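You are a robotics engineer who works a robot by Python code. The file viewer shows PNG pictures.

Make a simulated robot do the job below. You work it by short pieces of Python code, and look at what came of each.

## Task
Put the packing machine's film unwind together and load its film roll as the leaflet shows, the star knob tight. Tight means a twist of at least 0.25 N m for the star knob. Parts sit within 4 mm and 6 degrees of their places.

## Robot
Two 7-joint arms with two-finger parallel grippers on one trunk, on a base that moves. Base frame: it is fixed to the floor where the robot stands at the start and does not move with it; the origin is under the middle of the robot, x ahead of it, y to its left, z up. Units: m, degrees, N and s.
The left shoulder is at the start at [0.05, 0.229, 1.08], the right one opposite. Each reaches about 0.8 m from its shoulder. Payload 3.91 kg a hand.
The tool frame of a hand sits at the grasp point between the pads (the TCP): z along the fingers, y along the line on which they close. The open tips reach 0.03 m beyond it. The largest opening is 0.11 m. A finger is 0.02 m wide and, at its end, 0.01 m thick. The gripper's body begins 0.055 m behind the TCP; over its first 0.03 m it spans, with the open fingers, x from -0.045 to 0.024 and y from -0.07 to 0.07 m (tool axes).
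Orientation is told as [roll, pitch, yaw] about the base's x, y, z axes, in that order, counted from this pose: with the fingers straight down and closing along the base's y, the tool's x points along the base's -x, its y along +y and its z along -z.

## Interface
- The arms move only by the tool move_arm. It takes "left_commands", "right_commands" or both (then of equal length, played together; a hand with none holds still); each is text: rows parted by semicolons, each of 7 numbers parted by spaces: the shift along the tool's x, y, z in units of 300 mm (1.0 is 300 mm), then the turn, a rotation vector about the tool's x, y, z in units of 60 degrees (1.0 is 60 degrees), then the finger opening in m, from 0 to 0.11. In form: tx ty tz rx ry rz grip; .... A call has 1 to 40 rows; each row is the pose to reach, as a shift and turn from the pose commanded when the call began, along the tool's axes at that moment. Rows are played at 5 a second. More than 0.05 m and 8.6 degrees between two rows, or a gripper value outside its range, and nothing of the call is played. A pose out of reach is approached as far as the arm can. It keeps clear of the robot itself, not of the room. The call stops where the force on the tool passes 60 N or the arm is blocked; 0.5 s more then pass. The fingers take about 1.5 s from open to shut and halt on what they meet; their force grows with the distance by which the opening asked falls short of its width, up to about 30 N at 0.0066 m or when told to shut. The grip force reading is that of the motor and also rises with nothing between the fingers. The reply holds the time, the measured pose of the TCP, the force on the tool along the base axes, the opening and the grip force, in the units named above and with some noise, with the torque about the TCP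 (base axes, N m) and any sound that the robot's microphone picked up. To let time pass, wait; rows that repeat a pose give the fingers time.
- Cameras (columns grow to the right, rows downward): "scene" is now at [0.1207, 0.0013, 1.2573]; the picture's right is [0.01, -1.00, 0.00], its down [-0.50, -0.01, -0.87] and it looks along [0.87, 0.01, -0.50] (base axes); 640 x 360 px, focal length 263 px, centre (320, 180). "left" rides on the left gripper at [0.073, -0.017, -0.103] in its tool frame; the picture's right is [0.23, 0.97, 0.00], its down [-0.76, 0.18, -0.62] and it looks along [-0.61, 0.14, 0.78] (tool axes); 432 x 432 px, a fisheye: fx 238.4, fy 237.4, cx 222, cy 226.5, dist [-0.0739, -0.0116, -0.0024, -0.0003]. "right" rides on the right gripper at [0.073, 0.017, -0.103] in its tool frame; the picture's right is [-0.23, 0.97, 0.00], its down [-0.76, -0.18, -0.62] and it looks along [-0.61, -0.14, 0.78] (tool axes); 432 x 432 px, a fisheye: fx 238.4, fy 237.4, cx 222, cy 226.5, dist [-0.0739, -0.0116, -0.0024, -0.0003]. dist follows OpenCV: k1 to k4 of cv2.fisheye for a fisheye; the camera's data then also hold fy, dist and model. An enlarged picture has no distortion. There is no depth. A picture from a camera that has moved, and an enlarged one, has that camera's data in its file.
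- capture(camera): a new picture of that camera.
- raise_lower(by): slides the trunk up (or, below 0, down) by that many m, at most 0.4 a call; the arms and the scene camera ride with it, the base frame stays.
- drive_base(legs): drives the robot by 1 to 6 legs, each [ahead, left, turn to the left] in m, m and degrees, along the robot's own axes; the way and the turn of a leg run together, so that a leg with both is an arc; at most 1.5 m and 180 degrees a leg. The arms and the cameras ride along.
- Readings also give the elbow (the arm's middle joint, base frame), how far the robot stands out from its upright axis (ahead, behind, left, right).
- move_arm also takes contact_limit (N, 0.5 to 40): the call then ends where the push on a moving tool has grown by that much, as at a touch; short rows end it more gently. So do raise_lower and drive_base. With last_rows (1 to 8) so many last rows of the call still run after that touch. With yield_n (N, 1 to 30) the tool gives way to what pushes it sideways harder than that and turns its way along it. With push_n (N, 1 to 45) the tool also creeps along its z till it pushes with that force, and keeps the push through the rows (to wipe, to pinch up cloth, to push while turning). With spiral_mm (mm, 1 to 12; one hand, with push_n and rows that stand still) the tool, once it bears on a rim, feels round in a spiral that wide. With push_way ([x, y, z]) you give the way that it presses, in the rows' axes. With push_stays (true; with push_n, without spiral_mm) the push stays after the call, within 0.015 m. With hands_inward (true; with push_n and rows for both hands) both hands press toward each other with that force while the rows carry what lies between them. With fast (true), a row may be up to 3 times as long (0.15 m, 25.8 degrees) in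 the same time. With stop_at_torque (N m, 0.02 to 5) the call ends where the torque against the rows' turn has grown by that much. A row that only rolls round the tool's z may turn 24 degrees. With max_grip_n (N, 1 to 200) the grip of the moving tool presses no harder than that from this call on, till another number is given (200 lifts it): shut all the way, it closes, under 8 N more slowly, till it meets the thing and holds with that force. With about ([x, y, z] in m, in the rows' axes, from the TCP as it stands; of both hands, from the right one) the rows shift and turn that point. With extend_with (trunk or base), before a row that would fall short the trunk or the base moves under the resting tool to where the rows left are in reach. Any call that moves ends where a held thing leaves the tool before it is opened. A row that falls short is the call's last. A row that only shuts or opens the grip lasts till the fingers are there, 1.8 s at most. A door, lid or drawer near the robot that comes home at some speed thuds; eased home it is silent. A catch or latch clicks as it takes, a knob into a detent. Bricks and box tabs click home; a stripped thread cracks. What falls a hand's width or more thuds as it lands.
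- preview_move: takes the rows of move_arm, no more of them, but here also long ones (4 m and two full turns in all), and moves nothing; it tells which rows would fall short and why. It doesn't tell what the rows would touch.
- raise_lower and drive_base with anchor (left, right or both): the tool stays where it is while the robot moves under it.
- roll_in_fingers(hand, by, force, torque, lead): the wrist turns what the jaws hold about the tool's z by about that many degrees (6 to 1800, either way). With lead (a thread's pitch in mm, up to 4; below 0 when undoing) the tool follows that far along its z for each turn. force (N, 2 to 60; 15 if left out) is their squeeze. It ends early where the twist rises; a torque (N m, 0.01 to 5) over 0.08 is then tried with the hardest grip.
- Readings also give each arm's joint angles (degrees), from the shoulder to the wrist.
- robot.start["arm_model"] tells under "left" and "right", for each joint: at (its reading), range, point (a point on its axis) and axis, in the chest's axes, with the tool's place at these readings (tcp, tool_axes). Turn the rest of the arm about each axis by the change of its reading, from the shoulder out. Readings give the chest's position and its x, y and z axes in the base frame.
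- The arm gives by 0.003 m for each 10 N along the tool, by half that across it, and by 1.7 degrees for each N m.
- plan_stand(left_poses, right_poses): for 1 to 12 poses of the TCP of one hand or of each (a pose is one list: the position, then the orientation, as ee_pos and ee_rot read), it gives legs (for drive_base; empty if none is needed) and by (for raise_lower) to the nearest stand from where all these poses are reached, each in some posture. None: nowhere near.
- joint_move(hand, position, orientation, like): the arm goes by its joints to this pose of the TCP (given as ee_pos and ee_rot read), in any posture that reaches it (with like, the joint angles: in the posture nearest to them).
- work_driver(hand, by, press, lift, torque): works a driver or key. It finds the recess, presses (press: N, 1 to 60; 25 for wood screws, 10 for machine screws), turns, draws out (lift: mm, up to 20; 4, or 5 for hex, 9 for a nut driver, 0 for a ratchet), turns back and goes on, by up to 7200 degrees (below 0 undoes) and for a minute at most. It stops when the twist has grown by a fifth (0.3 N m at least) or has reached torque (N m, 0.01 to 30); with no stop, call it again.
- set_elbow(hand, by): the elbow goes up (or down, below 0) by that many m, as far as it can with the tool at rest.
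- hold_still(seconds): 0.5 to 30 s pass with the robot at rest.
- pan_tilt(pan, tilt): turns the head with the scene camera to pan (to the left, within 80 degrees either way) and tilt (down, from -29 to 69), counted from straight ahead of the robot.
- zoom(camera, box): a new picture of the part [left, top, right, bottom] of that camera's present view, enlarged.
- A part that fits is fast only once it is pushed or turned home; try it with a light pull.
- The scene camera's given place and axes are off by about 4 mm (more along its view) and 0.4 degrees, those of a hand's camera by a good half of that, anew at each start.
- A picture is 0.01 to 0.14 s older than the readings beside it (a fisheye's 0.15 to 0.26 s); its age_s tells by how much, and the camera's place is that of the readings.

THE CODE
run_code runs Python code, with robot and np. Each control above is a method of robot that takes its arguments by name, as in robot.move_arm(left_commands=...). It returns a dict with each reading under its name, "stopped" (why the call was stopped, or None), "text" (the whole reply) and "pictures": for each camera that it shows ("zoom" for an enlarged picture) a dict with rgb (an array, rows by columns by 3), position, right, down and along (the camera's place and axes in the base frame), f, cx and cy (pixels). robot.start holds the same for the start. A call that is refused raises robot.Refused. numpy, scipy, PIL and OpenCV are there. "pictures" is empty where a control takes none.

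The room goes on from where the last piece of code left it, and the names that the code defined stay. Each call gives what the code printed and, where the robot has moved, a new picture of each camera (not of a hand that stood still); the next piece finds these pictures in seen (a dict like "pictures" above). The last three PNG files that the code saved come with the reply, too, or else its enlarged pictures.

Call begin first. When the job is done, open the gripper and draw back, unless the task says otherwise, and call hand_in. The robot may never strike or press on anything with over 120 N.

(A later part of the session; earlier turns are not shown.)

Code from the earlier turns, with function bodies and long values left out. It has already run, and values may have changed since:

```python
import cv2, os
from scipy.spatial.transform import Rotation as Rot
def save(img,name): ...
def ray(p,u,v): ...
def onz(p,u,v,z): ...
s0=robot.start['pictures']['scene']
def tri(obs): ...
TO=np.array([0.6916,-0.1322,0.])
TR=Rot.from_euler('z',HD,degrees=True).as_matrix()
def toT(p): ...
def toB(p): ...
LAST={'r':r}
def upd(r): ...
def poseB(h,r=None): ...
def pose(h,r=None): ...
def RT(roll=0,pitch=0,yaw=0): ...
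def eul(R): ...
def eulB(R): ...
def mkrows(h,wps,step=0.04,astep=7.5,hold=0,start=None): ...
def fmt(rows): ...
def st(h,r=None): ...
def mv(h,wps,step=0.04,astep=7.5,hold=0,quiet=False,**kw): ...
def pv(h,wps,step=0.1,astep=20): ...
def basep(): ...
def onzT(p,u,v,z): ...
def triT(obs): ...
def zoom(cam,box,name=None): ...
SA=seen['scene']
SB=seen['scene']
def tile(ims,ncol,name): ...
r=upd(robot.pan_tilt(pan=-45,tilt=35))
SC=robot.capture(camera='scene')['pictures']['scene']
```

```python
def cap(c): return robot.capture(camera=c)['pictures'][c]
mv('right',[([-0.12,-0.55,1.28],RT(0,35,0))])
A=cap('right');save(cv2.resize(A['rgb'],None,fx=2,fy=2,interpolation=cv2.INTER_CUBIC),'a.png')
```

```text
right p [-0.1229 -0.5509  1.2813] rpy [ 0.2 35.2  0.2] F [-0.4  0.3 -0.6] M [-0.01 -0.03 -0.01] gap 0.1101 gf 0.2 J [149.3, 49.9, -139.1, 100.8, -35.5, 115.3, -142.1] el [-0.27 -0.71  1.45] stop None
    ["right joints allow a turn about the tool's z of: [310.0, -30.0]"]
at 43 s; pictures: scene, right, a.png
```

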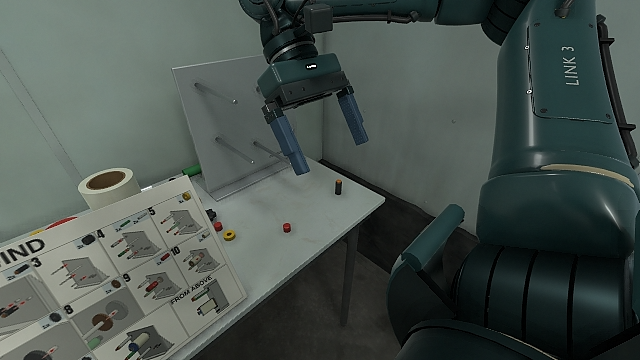

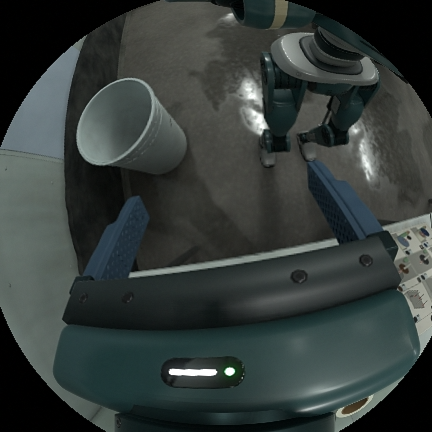

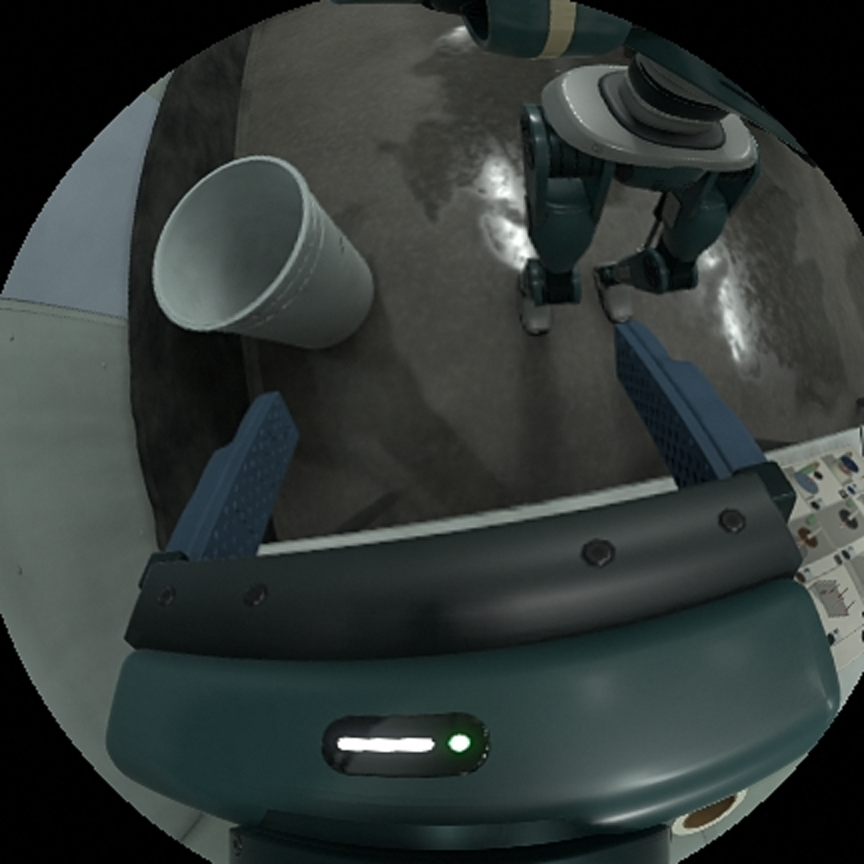

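```python
print(onzT(A,187,140,0),onzT(A,152,90,0.6),onzT(A,267,165,0),onzT(A,310,160,0))
mv('right',[([-0.05,-0.50,1.30],RT(0,0,0))])
mv('left',[([-0.05,-0.10,1.30],RT(0,0,0))])
upd(robot.drive_base(legs=[[0.10,0,0]]));print(basep(),LAST['r']['stopped'])
mv('left',[([0.25,-0.12,1.25],RT(0,0,0))])
mv('right',[([0.16,-0.42,1.25],RT(0,0,0))])
upd(robot.pan_tilt(pan=0,tilt=45))
def big(p,name,k=2): save(cv2.resize(p['rgb'],None,fx=k,fy=k,interpolation=cv2.INTER_CUBIC),name)
L1=cap('left');R1=cap('right')
big(L1,'a.png');big(R1,'b.png')
```

```text
[-0.6386 -0.8486  0.    ] [-0.7023 -0.831   0.6   ] [-0.372  -0.3957  0.    ] [-0.3629 -0.121   0.    ]
right p [-0.0495 -0.4993  1.2995] rpy [-0.2  0.1  0.1] F [-0.1 -0.1  0.8] M [ 0.04 -0.03  0.  ] gap 0.1101 gf 0.0 J [148.6, 48.8, -124.4, 103.9, -52.9, 95.6, -134.9] el [-0.27 -0.7   1.45] stop None
    ["right joints allow a turn about the tool's z of: [310.0, -40.0]"]
left p [-0.0495 -0.0991  1.2983] rpy [0. 0. 0.] F [-0.1 -0.   0.3] M [ 0.   -0.06  0.01] gap 0.11 gf 0.1 J [121.7, 39.0, -89.1, 102.6, -60.8, 104.3, -112.3] el [-0.17  0.16  1.4 ] stop None
    ["left joints allow a turn about the tool's z of: [60.0, -310.0]"]
(array([-0.3446, -0.2463]), -0.29999999999999716) None
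left p [ 0.248  -0.1178  1.2509] rpy [ 0.   0.  -0.1] F [ 0.6  0.2 -0.1] M [ 0.02 -0.01  0.01] gap 0.11 gf 0.1 J [109.3, 13.4, -95.0, 47.2, -75.7, 102.4, -145.4] el [-0.    0.03  1.37] stop None
    ["left joints allow a turn about the tool's z of: [20.0, -320.0]"]
right p [ 0.161  -0.4239  1.2488] rpy [ 0.   0.1 -0. ] F [-0.5 -0.1  0. ] M [ 0.   -0.01  0.03] gap 0.1101 gf 0.1 J [130.2, 28.6, -121.8, 81.6, -54.3, 86.9, -138.2] el [-0.07 -0.61  1.45] stop None
    ["right joints allow a turn about the tool's z of: [320.0, -40.0]"]
at 53 s; pictures: scene, right, left, a.png, b.png
```

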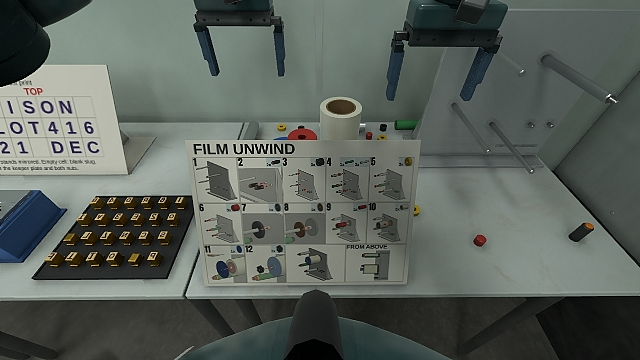

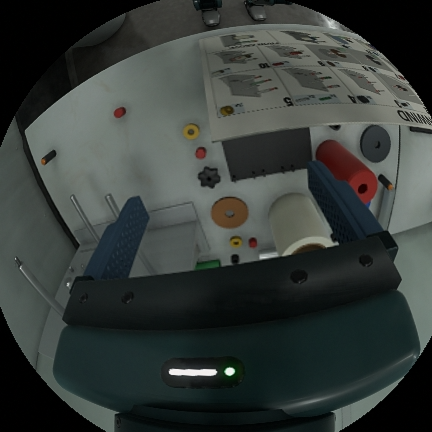

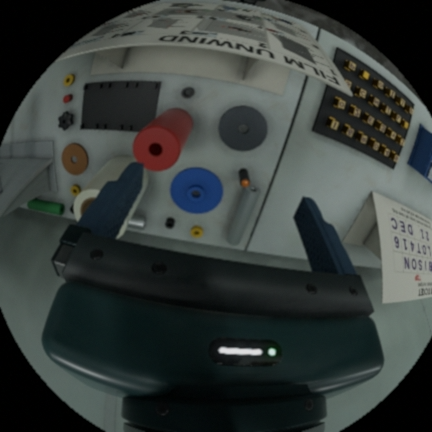

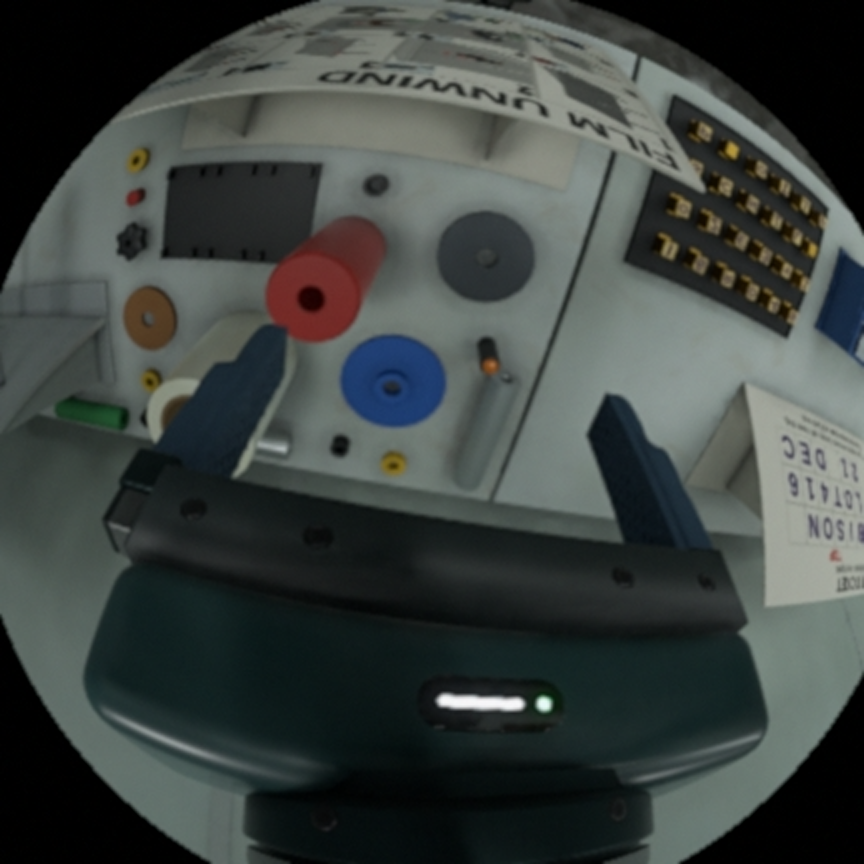

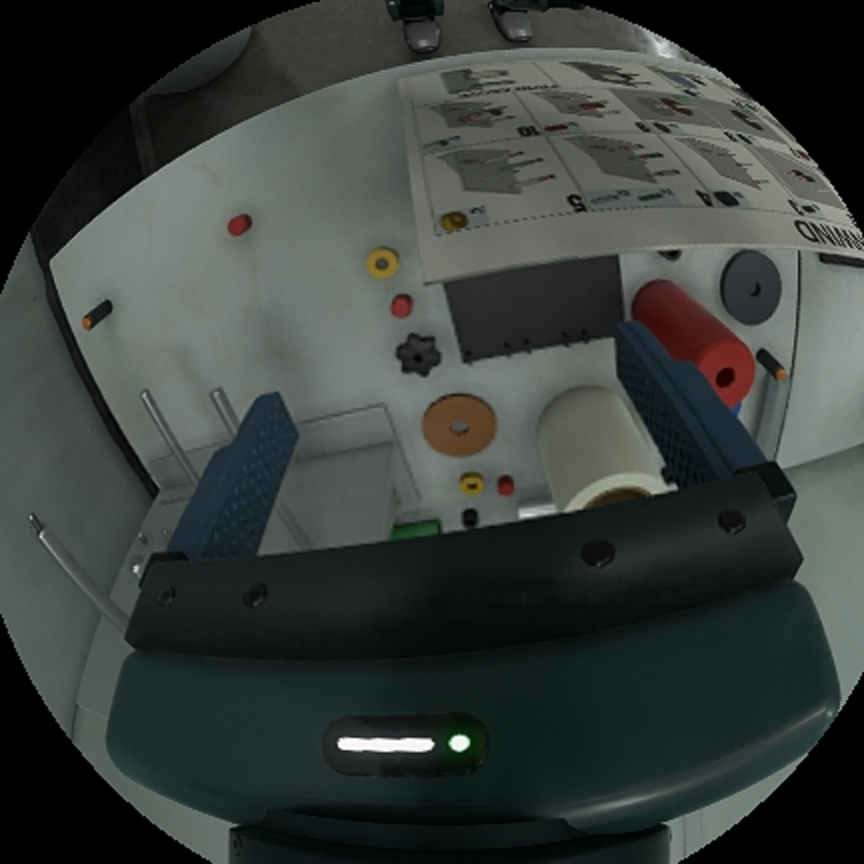

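```python
def proj(p,XT):
    XT=np.asarray(XT,float);sh=XT.shape[:-1]
    X=XT.reshape(-1,3)@TR.T+TO-np.array(p['position'])
    x=X@np.array(p['right']);y=X@np.array(p['down']);z=X@np.array(p['along'])
    if p.get('model')=='fisheye':
        r=np.hypot(x,y)+1e-12;th=np.arctan2(r,z);k=p['dist']
        td=th*(1+k[0]*th**2+k[1]*th**4+k[2]*th**6+k[3]*th**8)
        u=p['f']*td*x/r+p['cx'];v=p['fy']*td*y/r+p['cy']
        u[th>1.3]=-1e4
    else:
        u=p['f']*x/z+p['cx'];v=p.get('fy',p['f'])*y/z+p['cy']
    return np.stack([u,v],-1).reshape(sh+(2,))
def ortho(p,z,xr=(0.0,0.65),yr=(0.05,-0.75),s=1500,grid=0.05,name=None):
    H=int((xr[1]-xr[0])*s);W=int((yr[0]-yr[1])*s)
    X=xr[1]-np.arange(H)/s;Y=yr[0]-np.arange(W)/s
    G=np.stack([np.repeat(X[:,None],W,1),np.repeat(Y[None],H,0),np.full((H,W),z)],-1)
    uv=proj(p,G).astype(np.float32)
    im=cv2.remap(p['rgb'],uv[...,0],uv[...,1],cv2.INTER_CUBIC)
    im=np.clip(im*1.3,0,255).astype(np.uint8)
    for x in np.arange(np.ceil(xr[0]/grid)*grid,xr[1],grid):
        v=int(round((xr[1]-x)*s));im[min(v,H-1),::4]=(255,255,0);cv2.putText(im,f'{x:.2f}',(2,v-2),0,0.45,(255,255,0),1)
    for y in np.arange(np.ceil(yr[1]/grid)*grid,yr[0],grid):
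        u=int(round((yr[0]-y)*s));im[::4,min(u,W-1)]=(255,255,0);cv2.putText(im,f'{y:.2f}',(u+2,14),0,0.45,(255,255,0),1)
    if name: save(im,name)
    return im
mv('right',[([0.28,-0.44,1.25],RT(0,-20,0))])
R2=cap('right')
mv('left',[([0.30,-0.15,1.25],RT(0,-20,0))])
L2=cap('left')
print('brown',triT([(L1,149/2,318/2),(R1,459/2,426/2)]))
print('yellow',triT([(L1,138/2,159/2),(R1,382/2,263/2)]))
print('knob',triT([(L1,130/2,241/2),(R1,418/2,355/2)]))
print('black',triT([(L1,487/2,257/2),(R1,755/2,289/2)]))
print('mandrel',triT([(L1,311/2,298/2),(R1,726/2,376/2)]))
print('rack',triT([(L1,161/2,256/2),(R1,463/2,363/2)]))
_=ortho(R2,0.865,xr=(0.1,0.7),name='a.png');_=ortho(L2,0.865,xr=(0.1,0.7),name='b.png')
```

```text
right p [ 0.2802 -0.4388  1.2517] rpy [ -0.  -20.    0.2] F [-0.1  0.2 -0.1] M [-0.01  0.02  0.01] gap 0.1101 gf 0.3 J [124.7, 23.3, -123.8, 65.9, -65.0, 71.3, -145.9] el [-0.05 -0.58  1.43] stop None
    ["right joints allow a turn about the tool's z of: [320.0, -30.0]"]
left p [ 0.299  -0.1539  1.2485] rpy [ -0.  -19.6  -0. ] F [0.  0.5 0.5] M [ 0.02 -0.02 -0.02] gap 0.11 gf 0.1 J [109.3, 11.8, -96.6, 52.1, -86.3, 84.5, -139.8] el [-0.    0.02  1.37] stop None
    ["left joints allow a turn about the tool's z of: [30.0, -310.0]"]
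brown (array([ 0.4215, -0.4639,  0.8713]), array([0.001, 0.001]))
yellow (array([ 0.1994, -0.4969,  0.8732]), array([0.0004, 0.0004]))
knob (array([ 0.3088, -0.4858,  0.8861]), array([0.0002, 0.0002]))
black (array([ 0.2822, -0.0679,  0.8941]), array([0.0003, 0.0003]))
mandrel (array([ 0.3024, -0.2033,  1.0398]), array([0.0005, 0.0005]))
rack (array([ 0.3338, -0.4405,  0.876 ]), array([0.0011, 0.0011]))
at 55 s; pictures: scene, right, left, a.png, b.png
```

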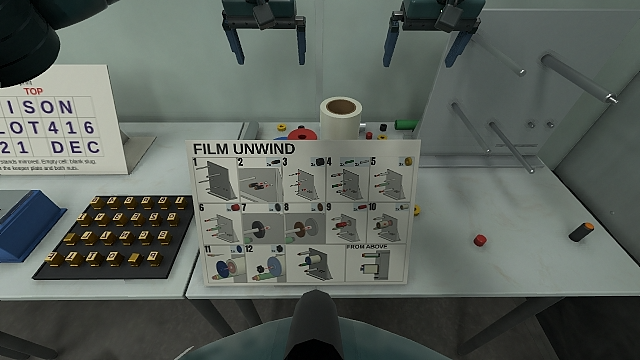

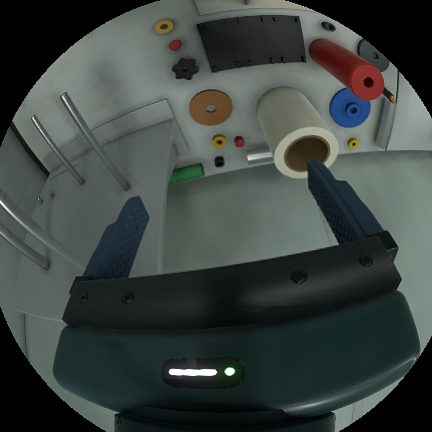

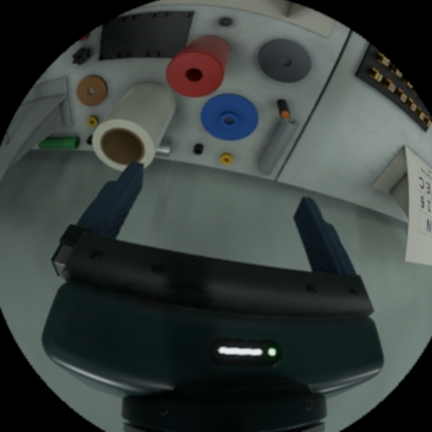

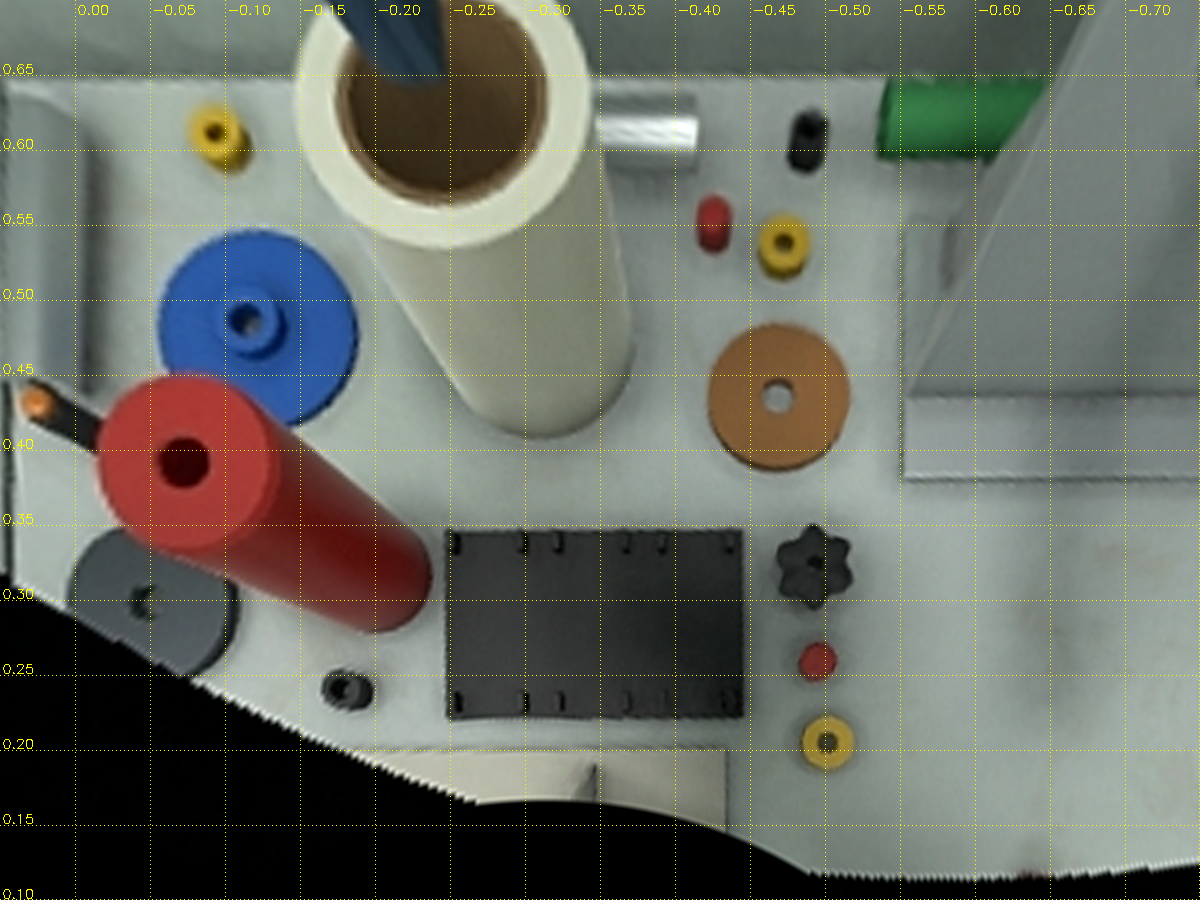

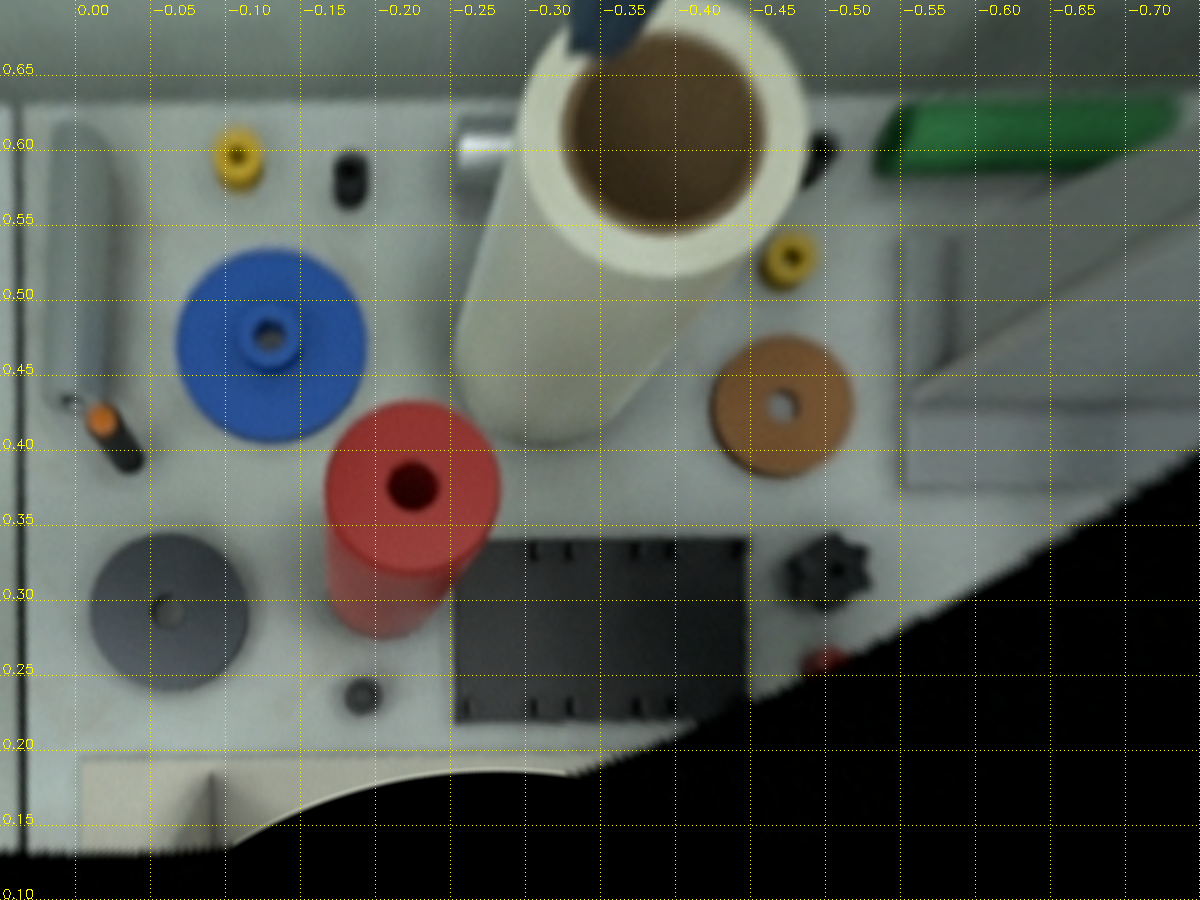

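```python
def PB(p,R): return [float(x) for x in list(toB(p))+list(eulB(R))]
print(basep(),LAST['r']['chest position'])
for p,R in [([0.59,-0.49,0.89],RT(0,0,0)),([0.59,-0.49,0.89],RT(0,-30,0)),([0.59,-0.49,0.89],RT(0,-45,0)),([0.59,-0.49,0.89],RT(0,-60,0)),([0.46,-0.13,0.89],RT(0,0,0)),([0.30,-0.06,0.89],RT(0,0,0))]:
    r=robot.plan_stand(left_poses=[PB(p,R)]);print(p,eul(R),r['text'])
```

```text
(array([-0.3441, -0.2463]), -0.29999999999999716) [0.5937, -0.5432, 1.2716]
[0.59, -0.49, 0.89] [0. 0. 0.] legs: [[0.15, -0.15, 0.0], [0.0, 0.0, -90.0]]
by: -0.3
[0.59, -0.49, 0.89] [  0. -30.   0.] legs: [[0.15, -0.075, 0.0], [0.0, 0.0, -90.0]]
by: -0.3
[0.59, -0.49, 0.89] [  0. -45.   0.] legs: [[0.15, -0.075, 0.0], [0.0, 0.0, -90.0]]
by: -0.3
[0.59, -0.49, 0.89] [  0. -60.   0.] legs: [[0.075, -0.225, 0.0], [0.0, 0.0, -60.0]]
by: -0.2
[0.46, -0.13, 0.89] [0. 0. 0.] legs: [[0.075, 0.0, 0.0], [0.0, 0.0, -60.0]]
by: -0.2
[0.3, -0.06, 0.89] [0. 0. 0.] legs: [[0.15, -0.075, 0.0]]
by: 0.0
at 55 s; pictures: scene
```

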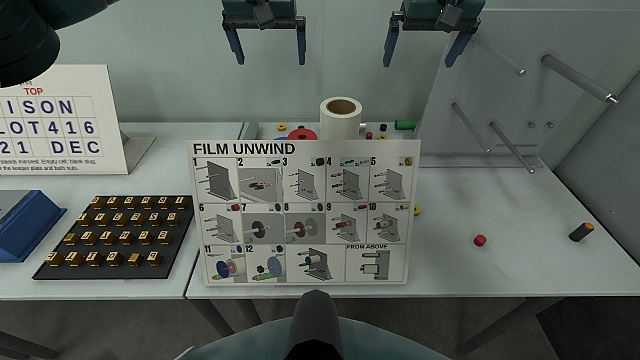

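```python
def zat(cam,XT,half=36,name=None,p=None):
    p=p or cap(cam)
    u,v=proj(p,np.array(XT,float))
    W,H=(640,360) if cam=='scene' else (432,432)
    hx=half*(16/9 if cam=='scene' else 1);hy=half
    u=np.clip(u,hx,W-hx);v=np.clip(v,hy,H-hy)
    return zoom(cam,[u-hx,v-hy,u+hx,v+hy],name)
pl=cap('left');pr=cap('right')
z1=zat('left',[0.29,-0.06,0.87],40,p=pl);print({k:v for k,v in z1.items() if k!='rgb'},z1['rgb'].shape)
z2=zat('left',[0.47,-0.125,0.87],40,p=pl)
z3=zat('right',[0.31,-0.49,0.87],36,p=pr)
z4=zat('right',[0.55,-0.48,0.87],36,p=pr)
z5=zat('right',[0.46,-0.31,1.0],55,p=pr)
z6=zat('right',[0.28,-0.35,0.87],60,p=pr)
tile([z['rgb'] for z in (z1,z2,z3,z4,z5,z6)],3,'a.png')
```

```text
{'position': array([ 0.9516, -0.1334,  1.3208]), 'right': array([-0.7979,  0.5979, -0.0758]), 'down': array([0.2678, 0.4644, 0.8442]), 'along': array([ 0.5399,  0.6533, -0.5308]), 'f': 390.5, 'cx': 23.1, 'cy': 668.1, 'age_s': 0.209} (432, 432, 3)
at 55 s; pictures: a.png
```

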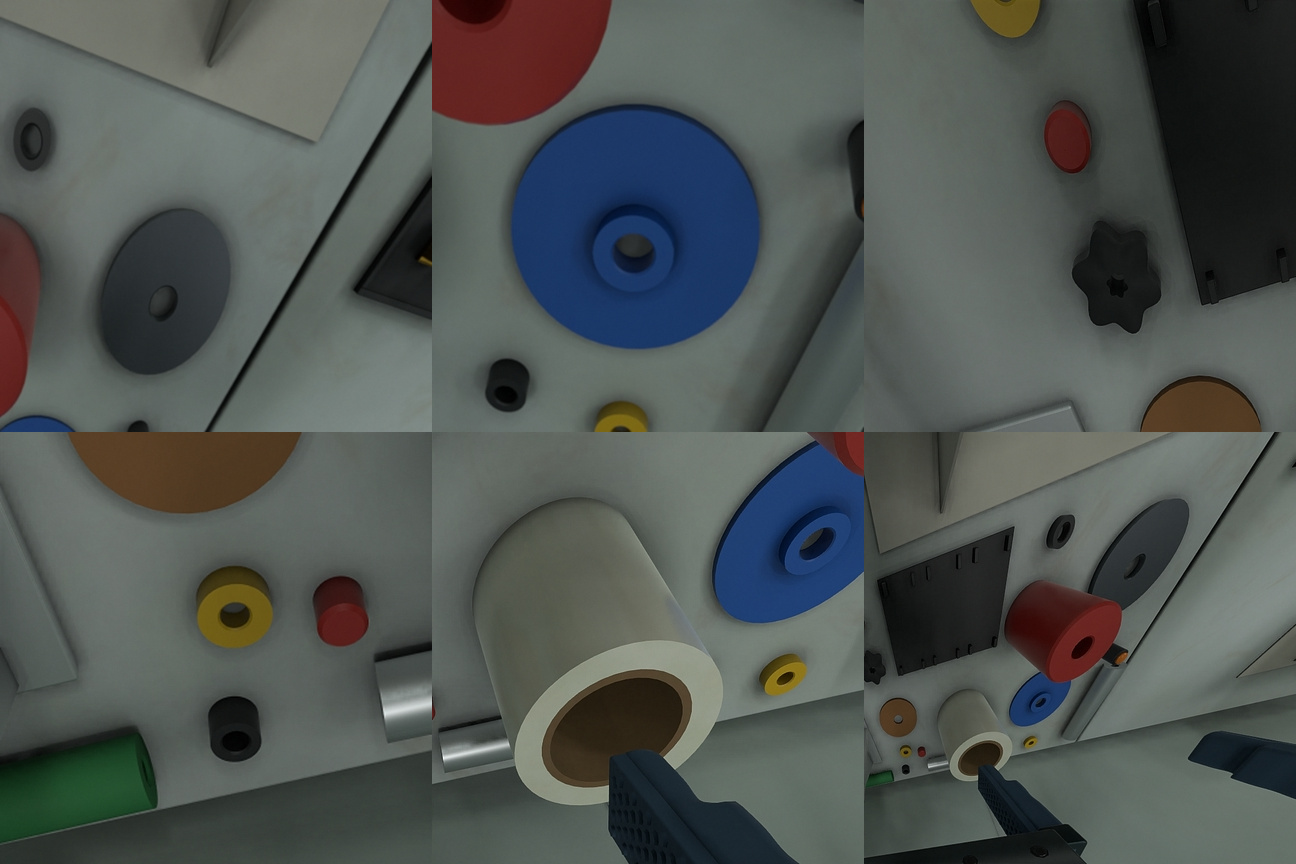

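```python
from scipy.optimize import least_squares
AM=robot.start['arm_model']
def fk(h,q):
    m=AM[h];R=np.eye(3);t=np.zeros(3);pts=[]
    for i in range(7):
        a=np.array(m['axis'][i]);a=a/np.linalg.norm(a);c=np.array(m['point'][i])
        pts.append(R@c+t)
        Ri=Rot.from_rotvec(a*np.radians(q[i]-m['at'][i])).as_matrix()
        t=R@(c-Ri@c)+t;R=R@Ri
    return R@np.array(m['tcp'])+t,R@np.array(m['tool_axes']).T,np.array(pts)
def chestT(r=None):
    r=r or LAST['r']
    return toT(r['chest position']),TR.T@np.array(r['chest axes']).T
def stand(x,y,hd,z): return np.array([x,y,z]),Rot.from_euler('z',hd,degrees=True).as_matrix()
def fkT(h,q,ch=None):
    c,C=ch or chestT();p,R,pts=fk(h,q)
    return C@p+c,C@R,pts@C.T+c
for h in ('left','right'):
    p,R,pts=fkT(h,LAST['r'][h+'_joint angles']);print(p,eul(R),pts[3]);st(h)
def ik(h,p,R,q0=None,ch=None,elb=None,w=0.02):
    rng=np.array(AM[h]['range']);q0=np.array(q0 if q0 is not None else LAST['r'][h+'_joint angles'],float)
    q0=np.clip(q0,rng[:,0]+2.5,rng[:,1]-2.5)
    def f(q):
        pp,RR,pts=fkT(h,q,ch)
        e=list((pp-p)*1000)+list(np.degrees(Rot.from_matrix(RR.T@R).as_rotvec())*3)+list((q-q0)*w)
        if elb is not None: e+=list((pts[3]-elb)*10)
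        return e
    s=least_squares(f,q0,bounds=(rng[:,0]+2,rng[:,1]-2))
    pp,RR,pts=fkT(h,s.x,ch)
    return np.round(s.x,1),round(float(np.linalg.norm(pp-p)),4),round(float(np.degrees(Rot.from_matrix(RR.T@R).magnitude())),1),pts
for q in ([0,0,0,10,0,0,0],[0,10,0,90,0,0,0],[-20,10,0,100,0,0,0],[0,15,0,20,0,0,-90],[30,20,-30,130,0,60,-90]):
    p,R,pts=fk('left',q);print(q,p,eul(R),pts[3],pts[5])
```

```text
[ 0.2993 -0.1532  1.2477] [  0.0638 -19.7664  -0.1102] [-0.0008  0.0248  1.3711]
left p [ 0.299  -0.1539  1.2485] rpy [ -0.  -19.6  -0. ] F [0.  0.5 0.5] M [ 0.02 -0.02 -0.02] gap 0.11 gf 0.1 J [109.3, 11.8, -96.6, 52.1, -86.3, 84.5, -139.8] el [-0.    0.02  1.37] stop None
    ["left joints allow a turn about the tool's z of: [30.0, -310.0]"]
[ 0.2801 -0.4388  1.252 ] [  0.0384 -20.1892  -0.0199] [-0.0483 -0.5849  1.4287]
right p [ 0.2801 -0.4385  1.2517] rpy [  0.1 -20.1  -0. ] F [ 0.3 -0.6  0.4] M [ 0.02  0.01 -0.01] gap 0.1101 gf 0.0 J [124.8, 23.4, -123.9, 66.0, -65.1, 71.1, -145.8] el [-0.05 -0.59  1.43] stop None
    ["left joints allow a turn about the tool's z of: [30.0, -310.0]"]
[0, 0, 0, 10, 0, 0, 0] [ 0.1353  0.229  -0.7961] [ 0.0107 -9.9902 -0.0104] [ 0.07   0.229 -0.31 ] [ 0.1024  0.2291 -0.6089]
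[0, 10, 0, 90, 0, 0, 0] [ 0.56    0.2862 -0.3251] [ 89.9423 -79.9938 -89.9437] [ 0.07    0.2829 -0.3053] [ 0.37    0.2863 -0.325 ]
[-20, 10, 0, 100, 0, 0, 0] [ 0.4431  0.2714 -0.3995] [ 42.7983 -76.0973 -45.4051] [-0.0356  0.2829 -0.2937] [ 0.2562  0.2772 -0.366 ]
[0, 15, 0, 20, 0, 0, -90] [ 0.2187  0.4303 -0.7508] [ 19.9883  15.0105 -90.0073] [ 0.07    0.3093 -0.2994] [ 0.1538  0.3841 -0.5784]
[30, 20, -30, 130, 0, 60, -90] [0.2163 0.1024 0.1099] [-150.7181   30.4361 -109.3001] [ 0.2124  0.3257 -0.2466] [ 0.3317  0.1509 -0.033 ]
at 55 s; pictures: none, as the robot has not moved
```

```python
mv('right',[([0.0,-0.42,1.25],RT(0,0,0))])
mv('left',[([0.1,-0.10,1.26],RT(0,0,0)),([-0.07,0.0,1.26],RT(0,0,0))])
def goto(x,y,hd,**kw):
    (bx,by),bh=basep()
    d=Rot.from_euler('z',-bh,degrees=True).as_matrix()@np.array([x-bx,y-by,0])
    legs=[]
    if np.linalg.norm(d)>0.004: legs.append([float(d[0]),float(d[1]),0])
    if abs(hd-bh)>0.5: legs.append([0,0,float(hd-bh)])
    if legs: upd(robot.drive_base(legs=legs,**kw))
    print('base',basep(),LAST['r']['stopped'],LAST['r']['stands out'])
def trunk(z,**kw):
    dz=z-LAST['r']['chest position'][2]
    if abs(dz)>0.004: upd(robot.raise_lower(by=float(dz),**kw))
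    print('chest z',LAST['r']['chest position'][2],LAST['r']['stopped'])
goto(-0.42,-0.50,0)
upd(robot.pan_tilt(pan=-15,tilt=30))
st('right')
```

```text
right p [-0.0014 -0.417   1.2512] rpy [ 0.  -0.2 -0.1] F [-0.3  0.4  0. ] M [ 0.03  0.   -0.03] gap 0.1101 gf 0.1 J [146.7, 42.9, -121.1, 119.5, -50.6, 82.8, -117.4] el [-0.16 -0.68  1.47] stop None
    ["right joints allow a turn about the tool's z of: [300.0, -60.0]"]
left p [-0.0704  0.0009  1.2596] rpy [-0.2 -0.8 -0.1] F [1.5 0.2 0.2] M [ 0.01 -0.01 -0.01] gap 0.11 gf 0.1 J [125.4, 68.5, -85.9, 132.4, -54.9, 106.9, -110.2] el [-0.19  0.26  1.35] stop None
    ["left joints allow a turn about the tool's z of: [60.0, -290.0]"]
base (array([-0.419 , -0.5042]), 0.30000000000000426) None [0.388, 0.295, 0.57, 0.497]
right p [-0.0748 -0.6735  1.2513] rpy [-0.1  0.   0.1] F [-0.2  0.5 -0.3] M [-0.02 -0.01  0.02] gap 0.1101 gf 0.1 J [146.6, 42.9, -121.1, 119.2, -50.4, 83.0, -117.7] el [-0.23 -0.93  1.46] stop None
at 64 s; pictures: scene, right, left
```

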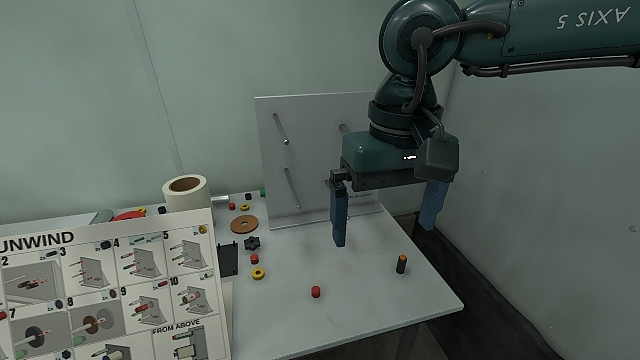

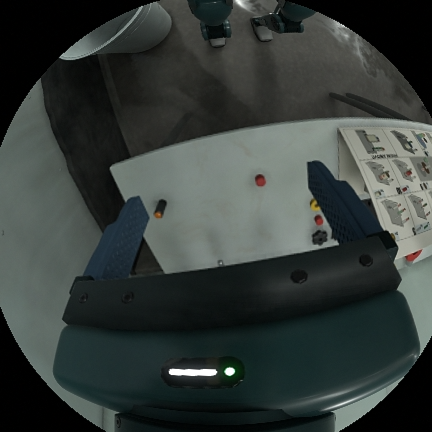

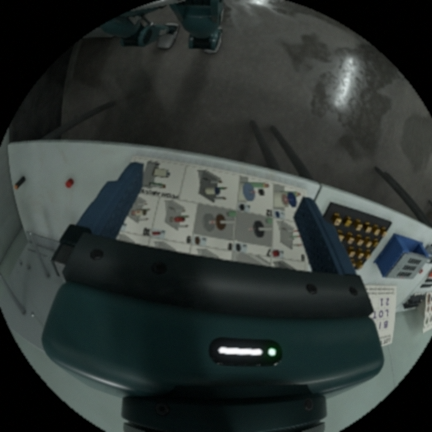

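```python
trunk(1.17)
def redmask(im):
    f=im.astype(float);return (f[...,0]>1.6*f[...,1])&(f[...,0]>30)
def blobc(z,maskf,near=None):
    m=maskf(z['rgb']).astype(np.uint8)
    m=cv2.morphologyEx(m,cv2.MORPH_OPEN,np.ones((3,3),np.uint8))
    cs,_=cv2.findContours(m,cv2.RETR_EXTERNAL,cv2.CHAIN_APPROX_NONE)
    cs=[c for c in cs if cv2.contourArea(c)>100]
    if not cs: return None
    c=max(cs,key=cv2.contourArea);c=cv2.convexHull(c);M=cv2.moments(c)
    return M['m10']/M['m00'],M['m01']/M['m00'],c[:,0,:]
CAL=[]
capP=np.array([0.113,-0.635,0.878])
for p,R in [([0.06,-0.635,1.0],RT(0,0,0)),([0.10,-0.635,0.96],RT(0,0,0)),([0.02,-0.635,0.97],RT(0,-15,0)),([0.07,-0.66,0.98],RT(0,0,30)),([0.07,-0.62,0.98],RT(0,0,-45)),([0.08,-0.63,0.98],RT(0,0,-90)),([0.08,-0.66,0.98],RT(0,0,-135)),([0.09,-0.64,0.98],RT(0,0,-170)),([0.08,-0.64,1.05],RT(0,0,-170))]:
    mv('right',[(p,R)],hold=2,quiet=True)
    upd(robot.hold_still(seconds=0.5))
    z=zat('right',capP,36);b=blobc(z,redmask)
    CAL.append((z,b));print(b[:2] if b else None,z['f'],pose('right')[0])
tile([c[0]['rgb'][::2,::2] for c in CAL],5,'a.png');st('right')
```

```text
chest z 1.1698 None
(248.13925893572102, 208.35334186087624) 1340.5 [ 0.0616 -0.6349  0.9969]
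(264.7092220590162, 200.14108584865974) 1299.7 [ 0.0983 -0.6344  0.9619]
(257.141849854832, 229.4343090201655) 1365.7 [ 0.0202 -0.6353  0.9708]
(278.5753302295366, 235.122112747221) 1358.0 [ 0.0688 -0.6613  0.9794]
(200.76484640133984, 211.54176913923047) 1304.3 [ 0.0697 -0.6193  0.9807]
(156.36422292597746, 245.36304890441096) 1140.2 [ 0.0804 -0.6304  0.9802]
(158.3542948857191, 292.67906016943016) 970.8 [ 0.0803 -0.6595  0.9806]
(184.15963903237227, 334.1569769571748) 1085.6 [ 0.0905 -0.6389  0.9781]
(197.3941911764706, 304.66906862745094) 941.8 [ 0.0778 -0.642   1.0494]
right p [ 0.0778 -0.642   1.0494] rpy [  -0.2    0.2 -170.2] F [-0.5 -0.2 -0.3] M [-0.    0.01  0.01] gap 0.1101 gf 0.1 J [120.7, 27.5, -121.5, 89.8, -62.1, 75.5, 41.4] el [-0.12 -0.86  1.3 ] stop None
at 84 s; pictures: scene, right, left, a.png
```

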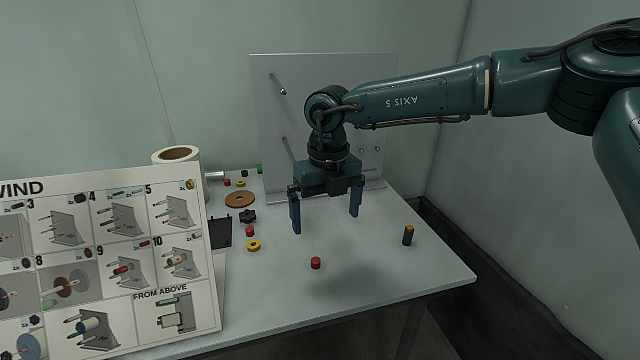

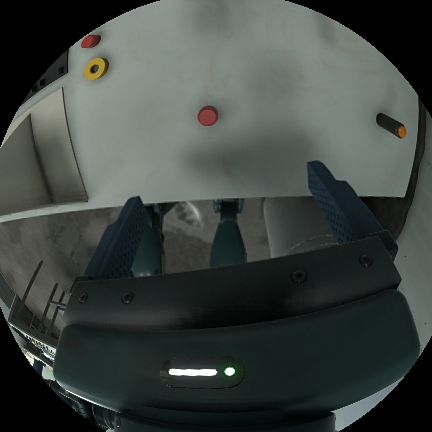

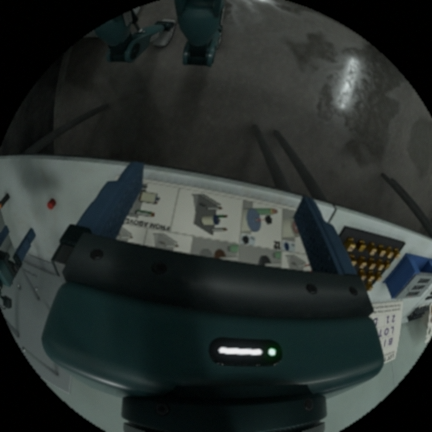

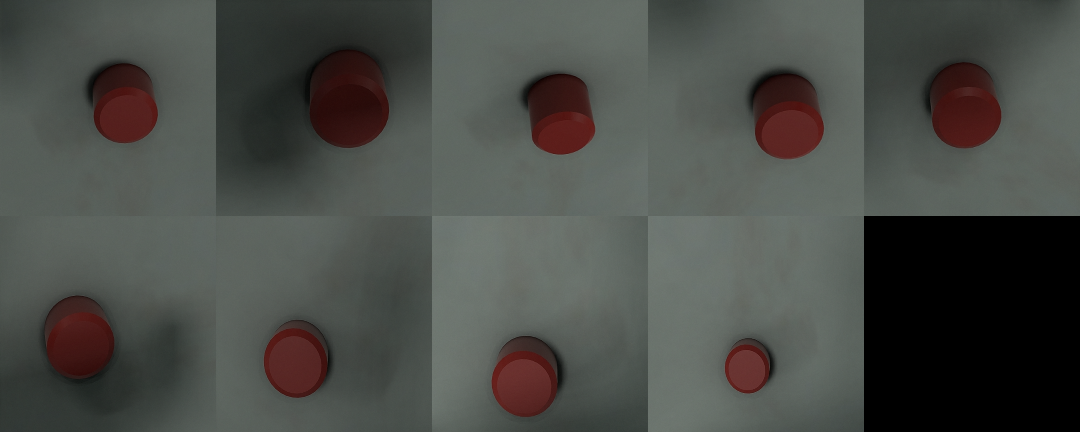

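```python
rs=[robot.capture(camera='right') for i in range(8)]
print(rs[0].keys())
print(np.std([x['pictures']['right']['position'] for x in rs],0),np.std([x['pictures']['right']['along'] for x in rs],0))
rs=[robot.hold_still(seconds=0.5) for i in range(6)]
print(np.array([x['right_ee_pos']+x['right_ee_rot']+x['right_ft_force']+x['right_moment'] for x in rs]))
def redmask(im):
    f=cv2.GaussianBlur(im,(3,3),0).astype(float);return (f[...,0]-f[...,1]>2)
def corr(p,c):
    q=dict(p);M=np.array([p['right'],p['down'],p['along']],float).T
    U,_,Vt=np.linalg.svd(M);M=U@Vt
    q['position']=np.array(p['position'])+M@c[:3]
    M2=M@Rot.from_rotvec(c[3:]).as_matrix()
    q['right'],q['down'],q['along']=M2.T
    return q
ang=np.linspace(0,2*np.pi,24,endpoint=False);DIRS=np.stack([np.cos(ang),np.sin(ang)],1)
th=np.linspace(0,2*np.pi,90,endpoint=False);CIR=np.stack([np.cos(th),np.sin(th),0*th],1)
sup=[(blobc(z,redmask)[2]@DIRS.T).max(0)+0.5 for z,b in CAL]
def res(x,reg=True):
    c=x[:6];X=x[6:9];r,hh,ch=x[9:12]
    P=np.vstack([X+CIR*r,X+CIR*r+[0,0,hh-ch],X+CIR*(r-ch)+[0,0,hh]])
    e=[]
    for (z,b),s in zip(CAL,sup):
        e+=list((proj(corr(z,c),P)@DIRS.T).max(0)-s)
    return np.r_[e,c[:3]/0.002*3,c[3:]/0.004*3]
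x0=np.r_[np.zeros(6),0.115,-0.64,0.86,0.011,0.02,0.002]
s=least_squares(res,x0,loss='soft_l1',f_scale=2,x_scale=0.001)
print(s.x,np.round(s.fun[:-6].reshape(9,-1).std(1),2))
```

```text
dict_keys(['stopped', 'text', 'taken', 'pictures'])
[0. 0. 0.] [0. 0. 0.]
[[   1.17     -0.5672    1.0492   -0.2       0.2    -129.4      -0.1
    -0.3       0.3      -0.02     -0.03     -0.03  ]
 [   1.17     -0.5672    1.0493   -0.2       0.2    -129.4      -0.1
    -0.3      -0.1      -0.01      0.03      0.04  ]
 [   1.17     -0.5672    1.0493   -0.2       0.2    -129.4       0.4
     0.5      -0.5       0.        0.04      0.    ]
 [   1.17     -0.5673    1.0493   -0.2       0.2    -129.4      -0.7
    -0.5       1.       -0.03     -0.03      0.02  ]
 [   1.17     -0.5673    1.0493   -0.2       0.2    -129.4      -0.3
    -0.1       0.3       0.        0.01      0.04  ]
 [   1.17     -0.5673    1.0493   -0.2       0.2    -129.4       0.1
     0.       -0.8       0.01      0.01     -0.02  ]]
[-0.0015 -0.0023  0.0014 -0.0048  0.0046 -0.0085  0.1037 -0.6276  0.8788
  0.0108  0.0186 -0.0005] [2.66 3.82 2.15 2.7  2.07 2.6  0.79 0.75 0.41]
at 87 s; pictures: scene
```

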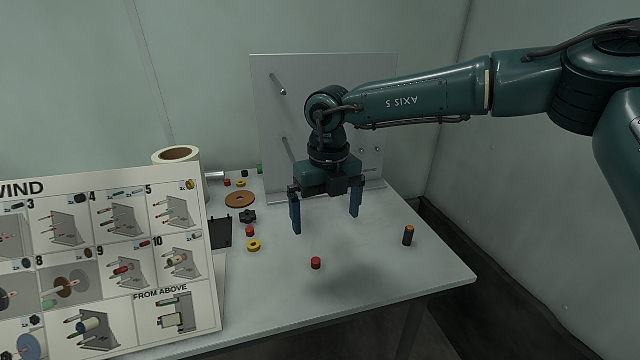

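```python
def redmask(im):
    f=cv2.GaussianBlur(im,(3,3),0).astype(float);return (f[...,0]-f[...,1]>6)
sup=[(blobc(z,redmask)[2]@DIRS.T).max(0)+0.5 for z,b in CAL]
s=least_squares(res,x0,loss='soft_l1',f_scale=1,x_scale=0.001)
print(s.x,np.round(s.fun[:-6].reshape(9,-1).std(1),2))
x=s.x;X=x[6:9];r_,hh,ch=x[9:12]
ims=[]
for z,b in CAL:
    im=np.clip(z['rgb']*2.0,0,255).astype(np.uint8).copy()
    for P in (X+CIR*r_,X+CIR*(r_-ch)+[0,0,hh]):
        for u,v in proj(corr(z,x[:6]),P)[::2]: cv2.circle(im,(int(round(u)),int(round(v))),1,(0,255,0),-1)
    u,v=int(b[0]),int(b[1]);im=np.pad(im,((130,130),(130,130),(0,0)))
    ims.append(im[v:v+260,u:u+260])
tile(ims,5,'a.png')
```

```text
[-0.0012 -0.0032  0.0024 -0.0035  0.0019 -0.0036  0.1038 -0.6277  0.8779
  0.011   0.0197  0.0015] [3.06 4.6  1.89 2.55 1.69 2.73 1.47 0.89 0.62]
at 87 s; pictures: a.png
```

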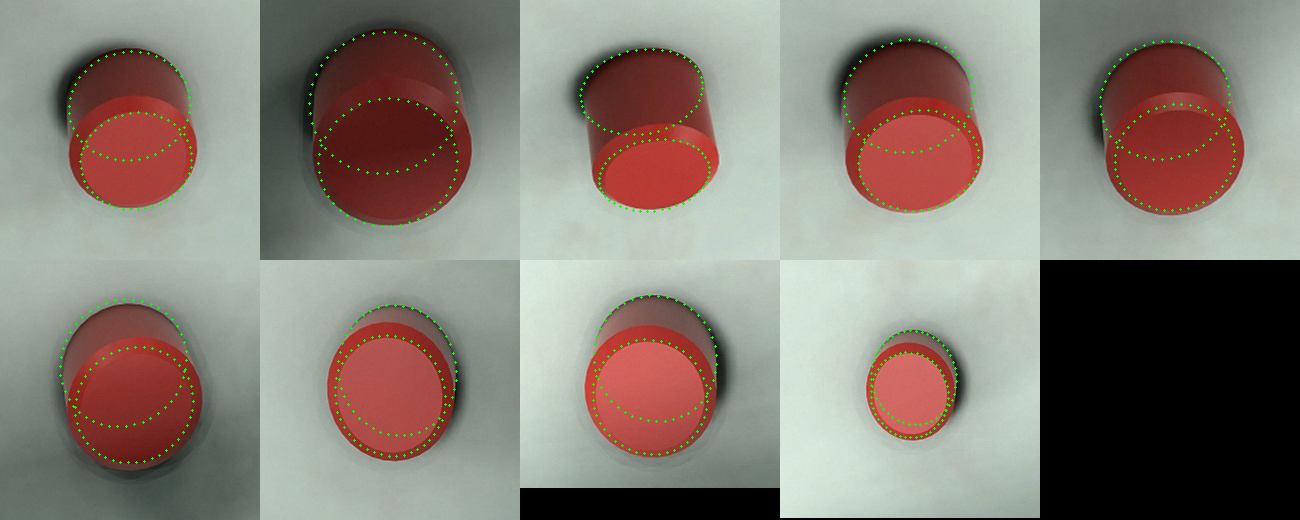

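```python
CC={'right':x[:6].copy(),'left':np.zeros(6),'scene':np.zeros(6)}
def Rx(a): return Rot.from_euler('x',a,degrees=True).as_matrix()
def Ry(a): return Rot.from_euler('y',a,degrees=True).as_matrix()
def Rz(a): return Rot.from_euler('z',a,degrees=True).as_matrix()
RDN=RT(0,0,180)   # down, camera on the far side
RIN=Ry(-90)@RDN
print(RIN)
mv('right',[([0.06,-0.68,1.10],RDN)])
goto(-0.50,-0.50,0)
mv('right',[([0.06,-0.68,1.10],Ry(-45)@RDN),([0.10,-0.68,1.10],RIN)],hold=2)
```

```text
[[ 0. -0.  1.]
 [-0. -1.  0.]
 [ 1. -0. -0.]]
right p [ 0.0609 -0.681   1.1009] rpy [  0.3  -0.3 180. ] F [0.3 0.7 0.7] M [ 0.01  0.01 -0.04] gap 0.1101 gf 0.1 J [127.9, 33.6, -121.6, 92.7, -59.3, 81.9, 47.9] el [-0.15 -0.89  1.32] stop None
    ["right joints allow a turn about the tool's z of: [130.0, -220.0]"]
base (array([-0.4992, -0.4994]), 0.0) None [0.58, 0.295, 0.57, 0.46]
right p [ 0.0884 -0.6789  1.1013] rpy [ -0.3  75.6 179.4] F [-0.2  0.1  0.1] M [-0.02 -0.01 -0.02] gap 0.1101 gf 0.2 J [131.2, 28.4, -146.6, 115.8, -164.1, 57.7, 130.4] el [-0.23 -0.87  1.34] stop None
    ['right hand out of reach, approached as far as the arm can: row 12 (row 12: joint 3, 5 at its end (1 is at the shoulder); short by 0.005 m and 7.0 degrees)', "right joints allow a turn about the tool's z of: [60.0, -300.0]"]
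at 92 s; pictures: scene, right, left
```

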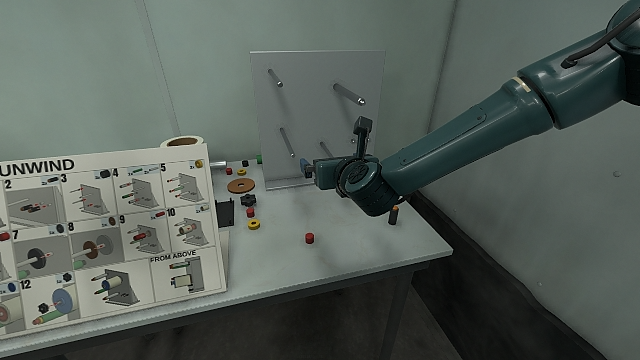

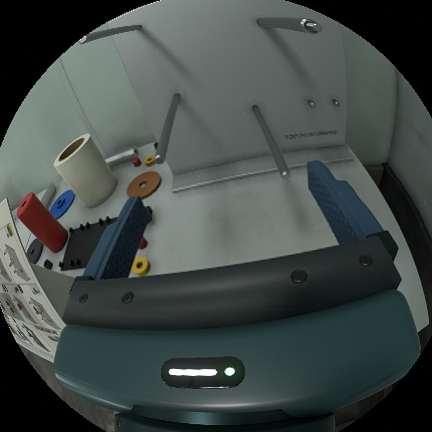

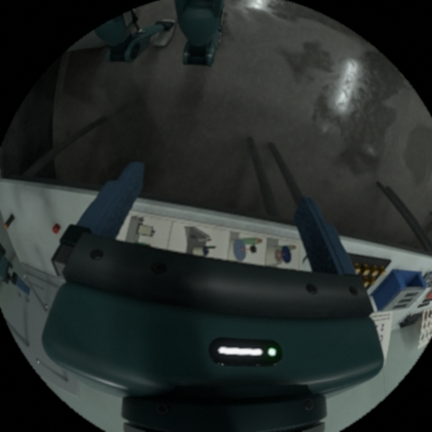

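```python
def margin(h,q):
    rng=np.array(AM[h]['range']);return float(np.min(np.minimum(q-rng[:,0],rng[:,1]-q)))
def sols(h,p,R,ch=None,n=40,seed=0):
    rs=np.random.RandomState(seed);rng=np.array(AM[h]['range']);out=[]
    for i in range(n):
        q0=rng[:,0]+(rng[:,1]-rng[:,0])*rs.rand(7)
        q,e,ea,pts=ik(h,np.array(p),R,q0,ch,w=0.002)
        if e<0.002 and ea<0.5: out.append((q,pts[3]))
    out.sort(key=lambda a:a[1][2])
    return out
for q,e in sols('right',[0.2,-0.70,1.07],RIN): print(q,np.round(e,2),margin('right',q))
```

```text
[  35.3    2.5   -7.9   87.    -9.2  -32.8 -165.6] [-0.25 -0.74  0.93] 6.400000000000006
[  38.8   15.1  -22.7   87.   -14.9  -35.7 -142. ] [-0.25 -0.8   0.95] 30.0
[ 37.6 -21.   18.7  87.    5.1 -31.8 148. ] [-0.26 -0.62  0.95] 2.0
[ 37.6 -21.   18.7  87.    5.1 -31.8 148. ] [-0.26 -0.62  0.95] 2.0
[ 37.6 -21.   18.7  87.    5.1 -31.8 148. ] [-0.26 -0.62  0.95] 2.0
[  42.9   22.5  -33.2   87.   -17.2  -38.1 -128.2] [-0.24 -0.84  0.97] 43.80000000000001
[  43.1   22.7  -33.5   87.   -17.2  -38.1 -127.7] [-0.24 -0.84  0.97] 44.3
[  44.6   24.7  -36.8   87.   -17.7  -38.9 -123.9] [-0.24 -0.85  0.98] 47.7
[  45.7   25.9  -38.8   87.   -17.9  -39.4 -121.6] [-0.23 -0.85  0.98] 48.9
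[ 46.2  26.6 -40.   87.  162.   39.6  59.7] [-0.23 -0.86  0.99] 2.0
[ 46.3  26.6 -40.1  87.  162.   39.6  59.8] [-0.23 -0.86  0.99] 2.0
[  47.5   27.8  -42.4   87.   -18.2  -40.2 -117.7] [-0.23 -0.86  0.99] 50.8
[  48.6   28.8  -44.5   87.   -18.3  -40.6 -115.6] [-0.23 -0.87  1.  ] 51.8
[ 50.7  30.6 -48.3  87.  161.5  41.5  68.3] [-0.23 -0.87  1.01] 2.5
[  57.5   34.8  -59.7   87.   -18.6  -43.8 -101.5] [-0.22 -0.89  1.04] 57.0
[ 65.9  37.8 -72.6  87.  162.   46.2  88.7] [-0.21 -0.9   1.07] 2.0
[ 65.9  37.8 -72.6  87.  162.   46.2  88.7] [-0.21 -0.9   1.07] 2.0
[ 65.9  37.8 -72.6  87.  162.   46.2  88.7] [-0.21 -0.9   1.07] 2.0
[ 65.9  37.8 -72.6  87.  162.   46.2  88.7] [-0.21 -0.9   1.07] 2.0
[ 72.3  38.9 -82.3  87.  -17.3 -47.8 -84.3] [-0.21 -0.91  1.1 ] 57.0
[ 77.1  39.2 -89.4  87.  -16.6 -48.9 -79.4] [-0.2  -0.91  1.11] 57.0
[ 78.8  39.2 -91.8  87.  -16.4 -49.3 -77.7] [-0.2  -0.91  1.12] 55.2
[ 101.3   32.8 -126.3   87.   -11.2  -54.1  -53.1] [-0.18 -0.88  1.21] 20.700000000000003
[ 111.4   23.7 -145.    87.    -6.7  -56.2  -37.3] [-0.17 -0.84  1.26] 2.0
at 92 s; pictures: none, as the robot has not moved
```

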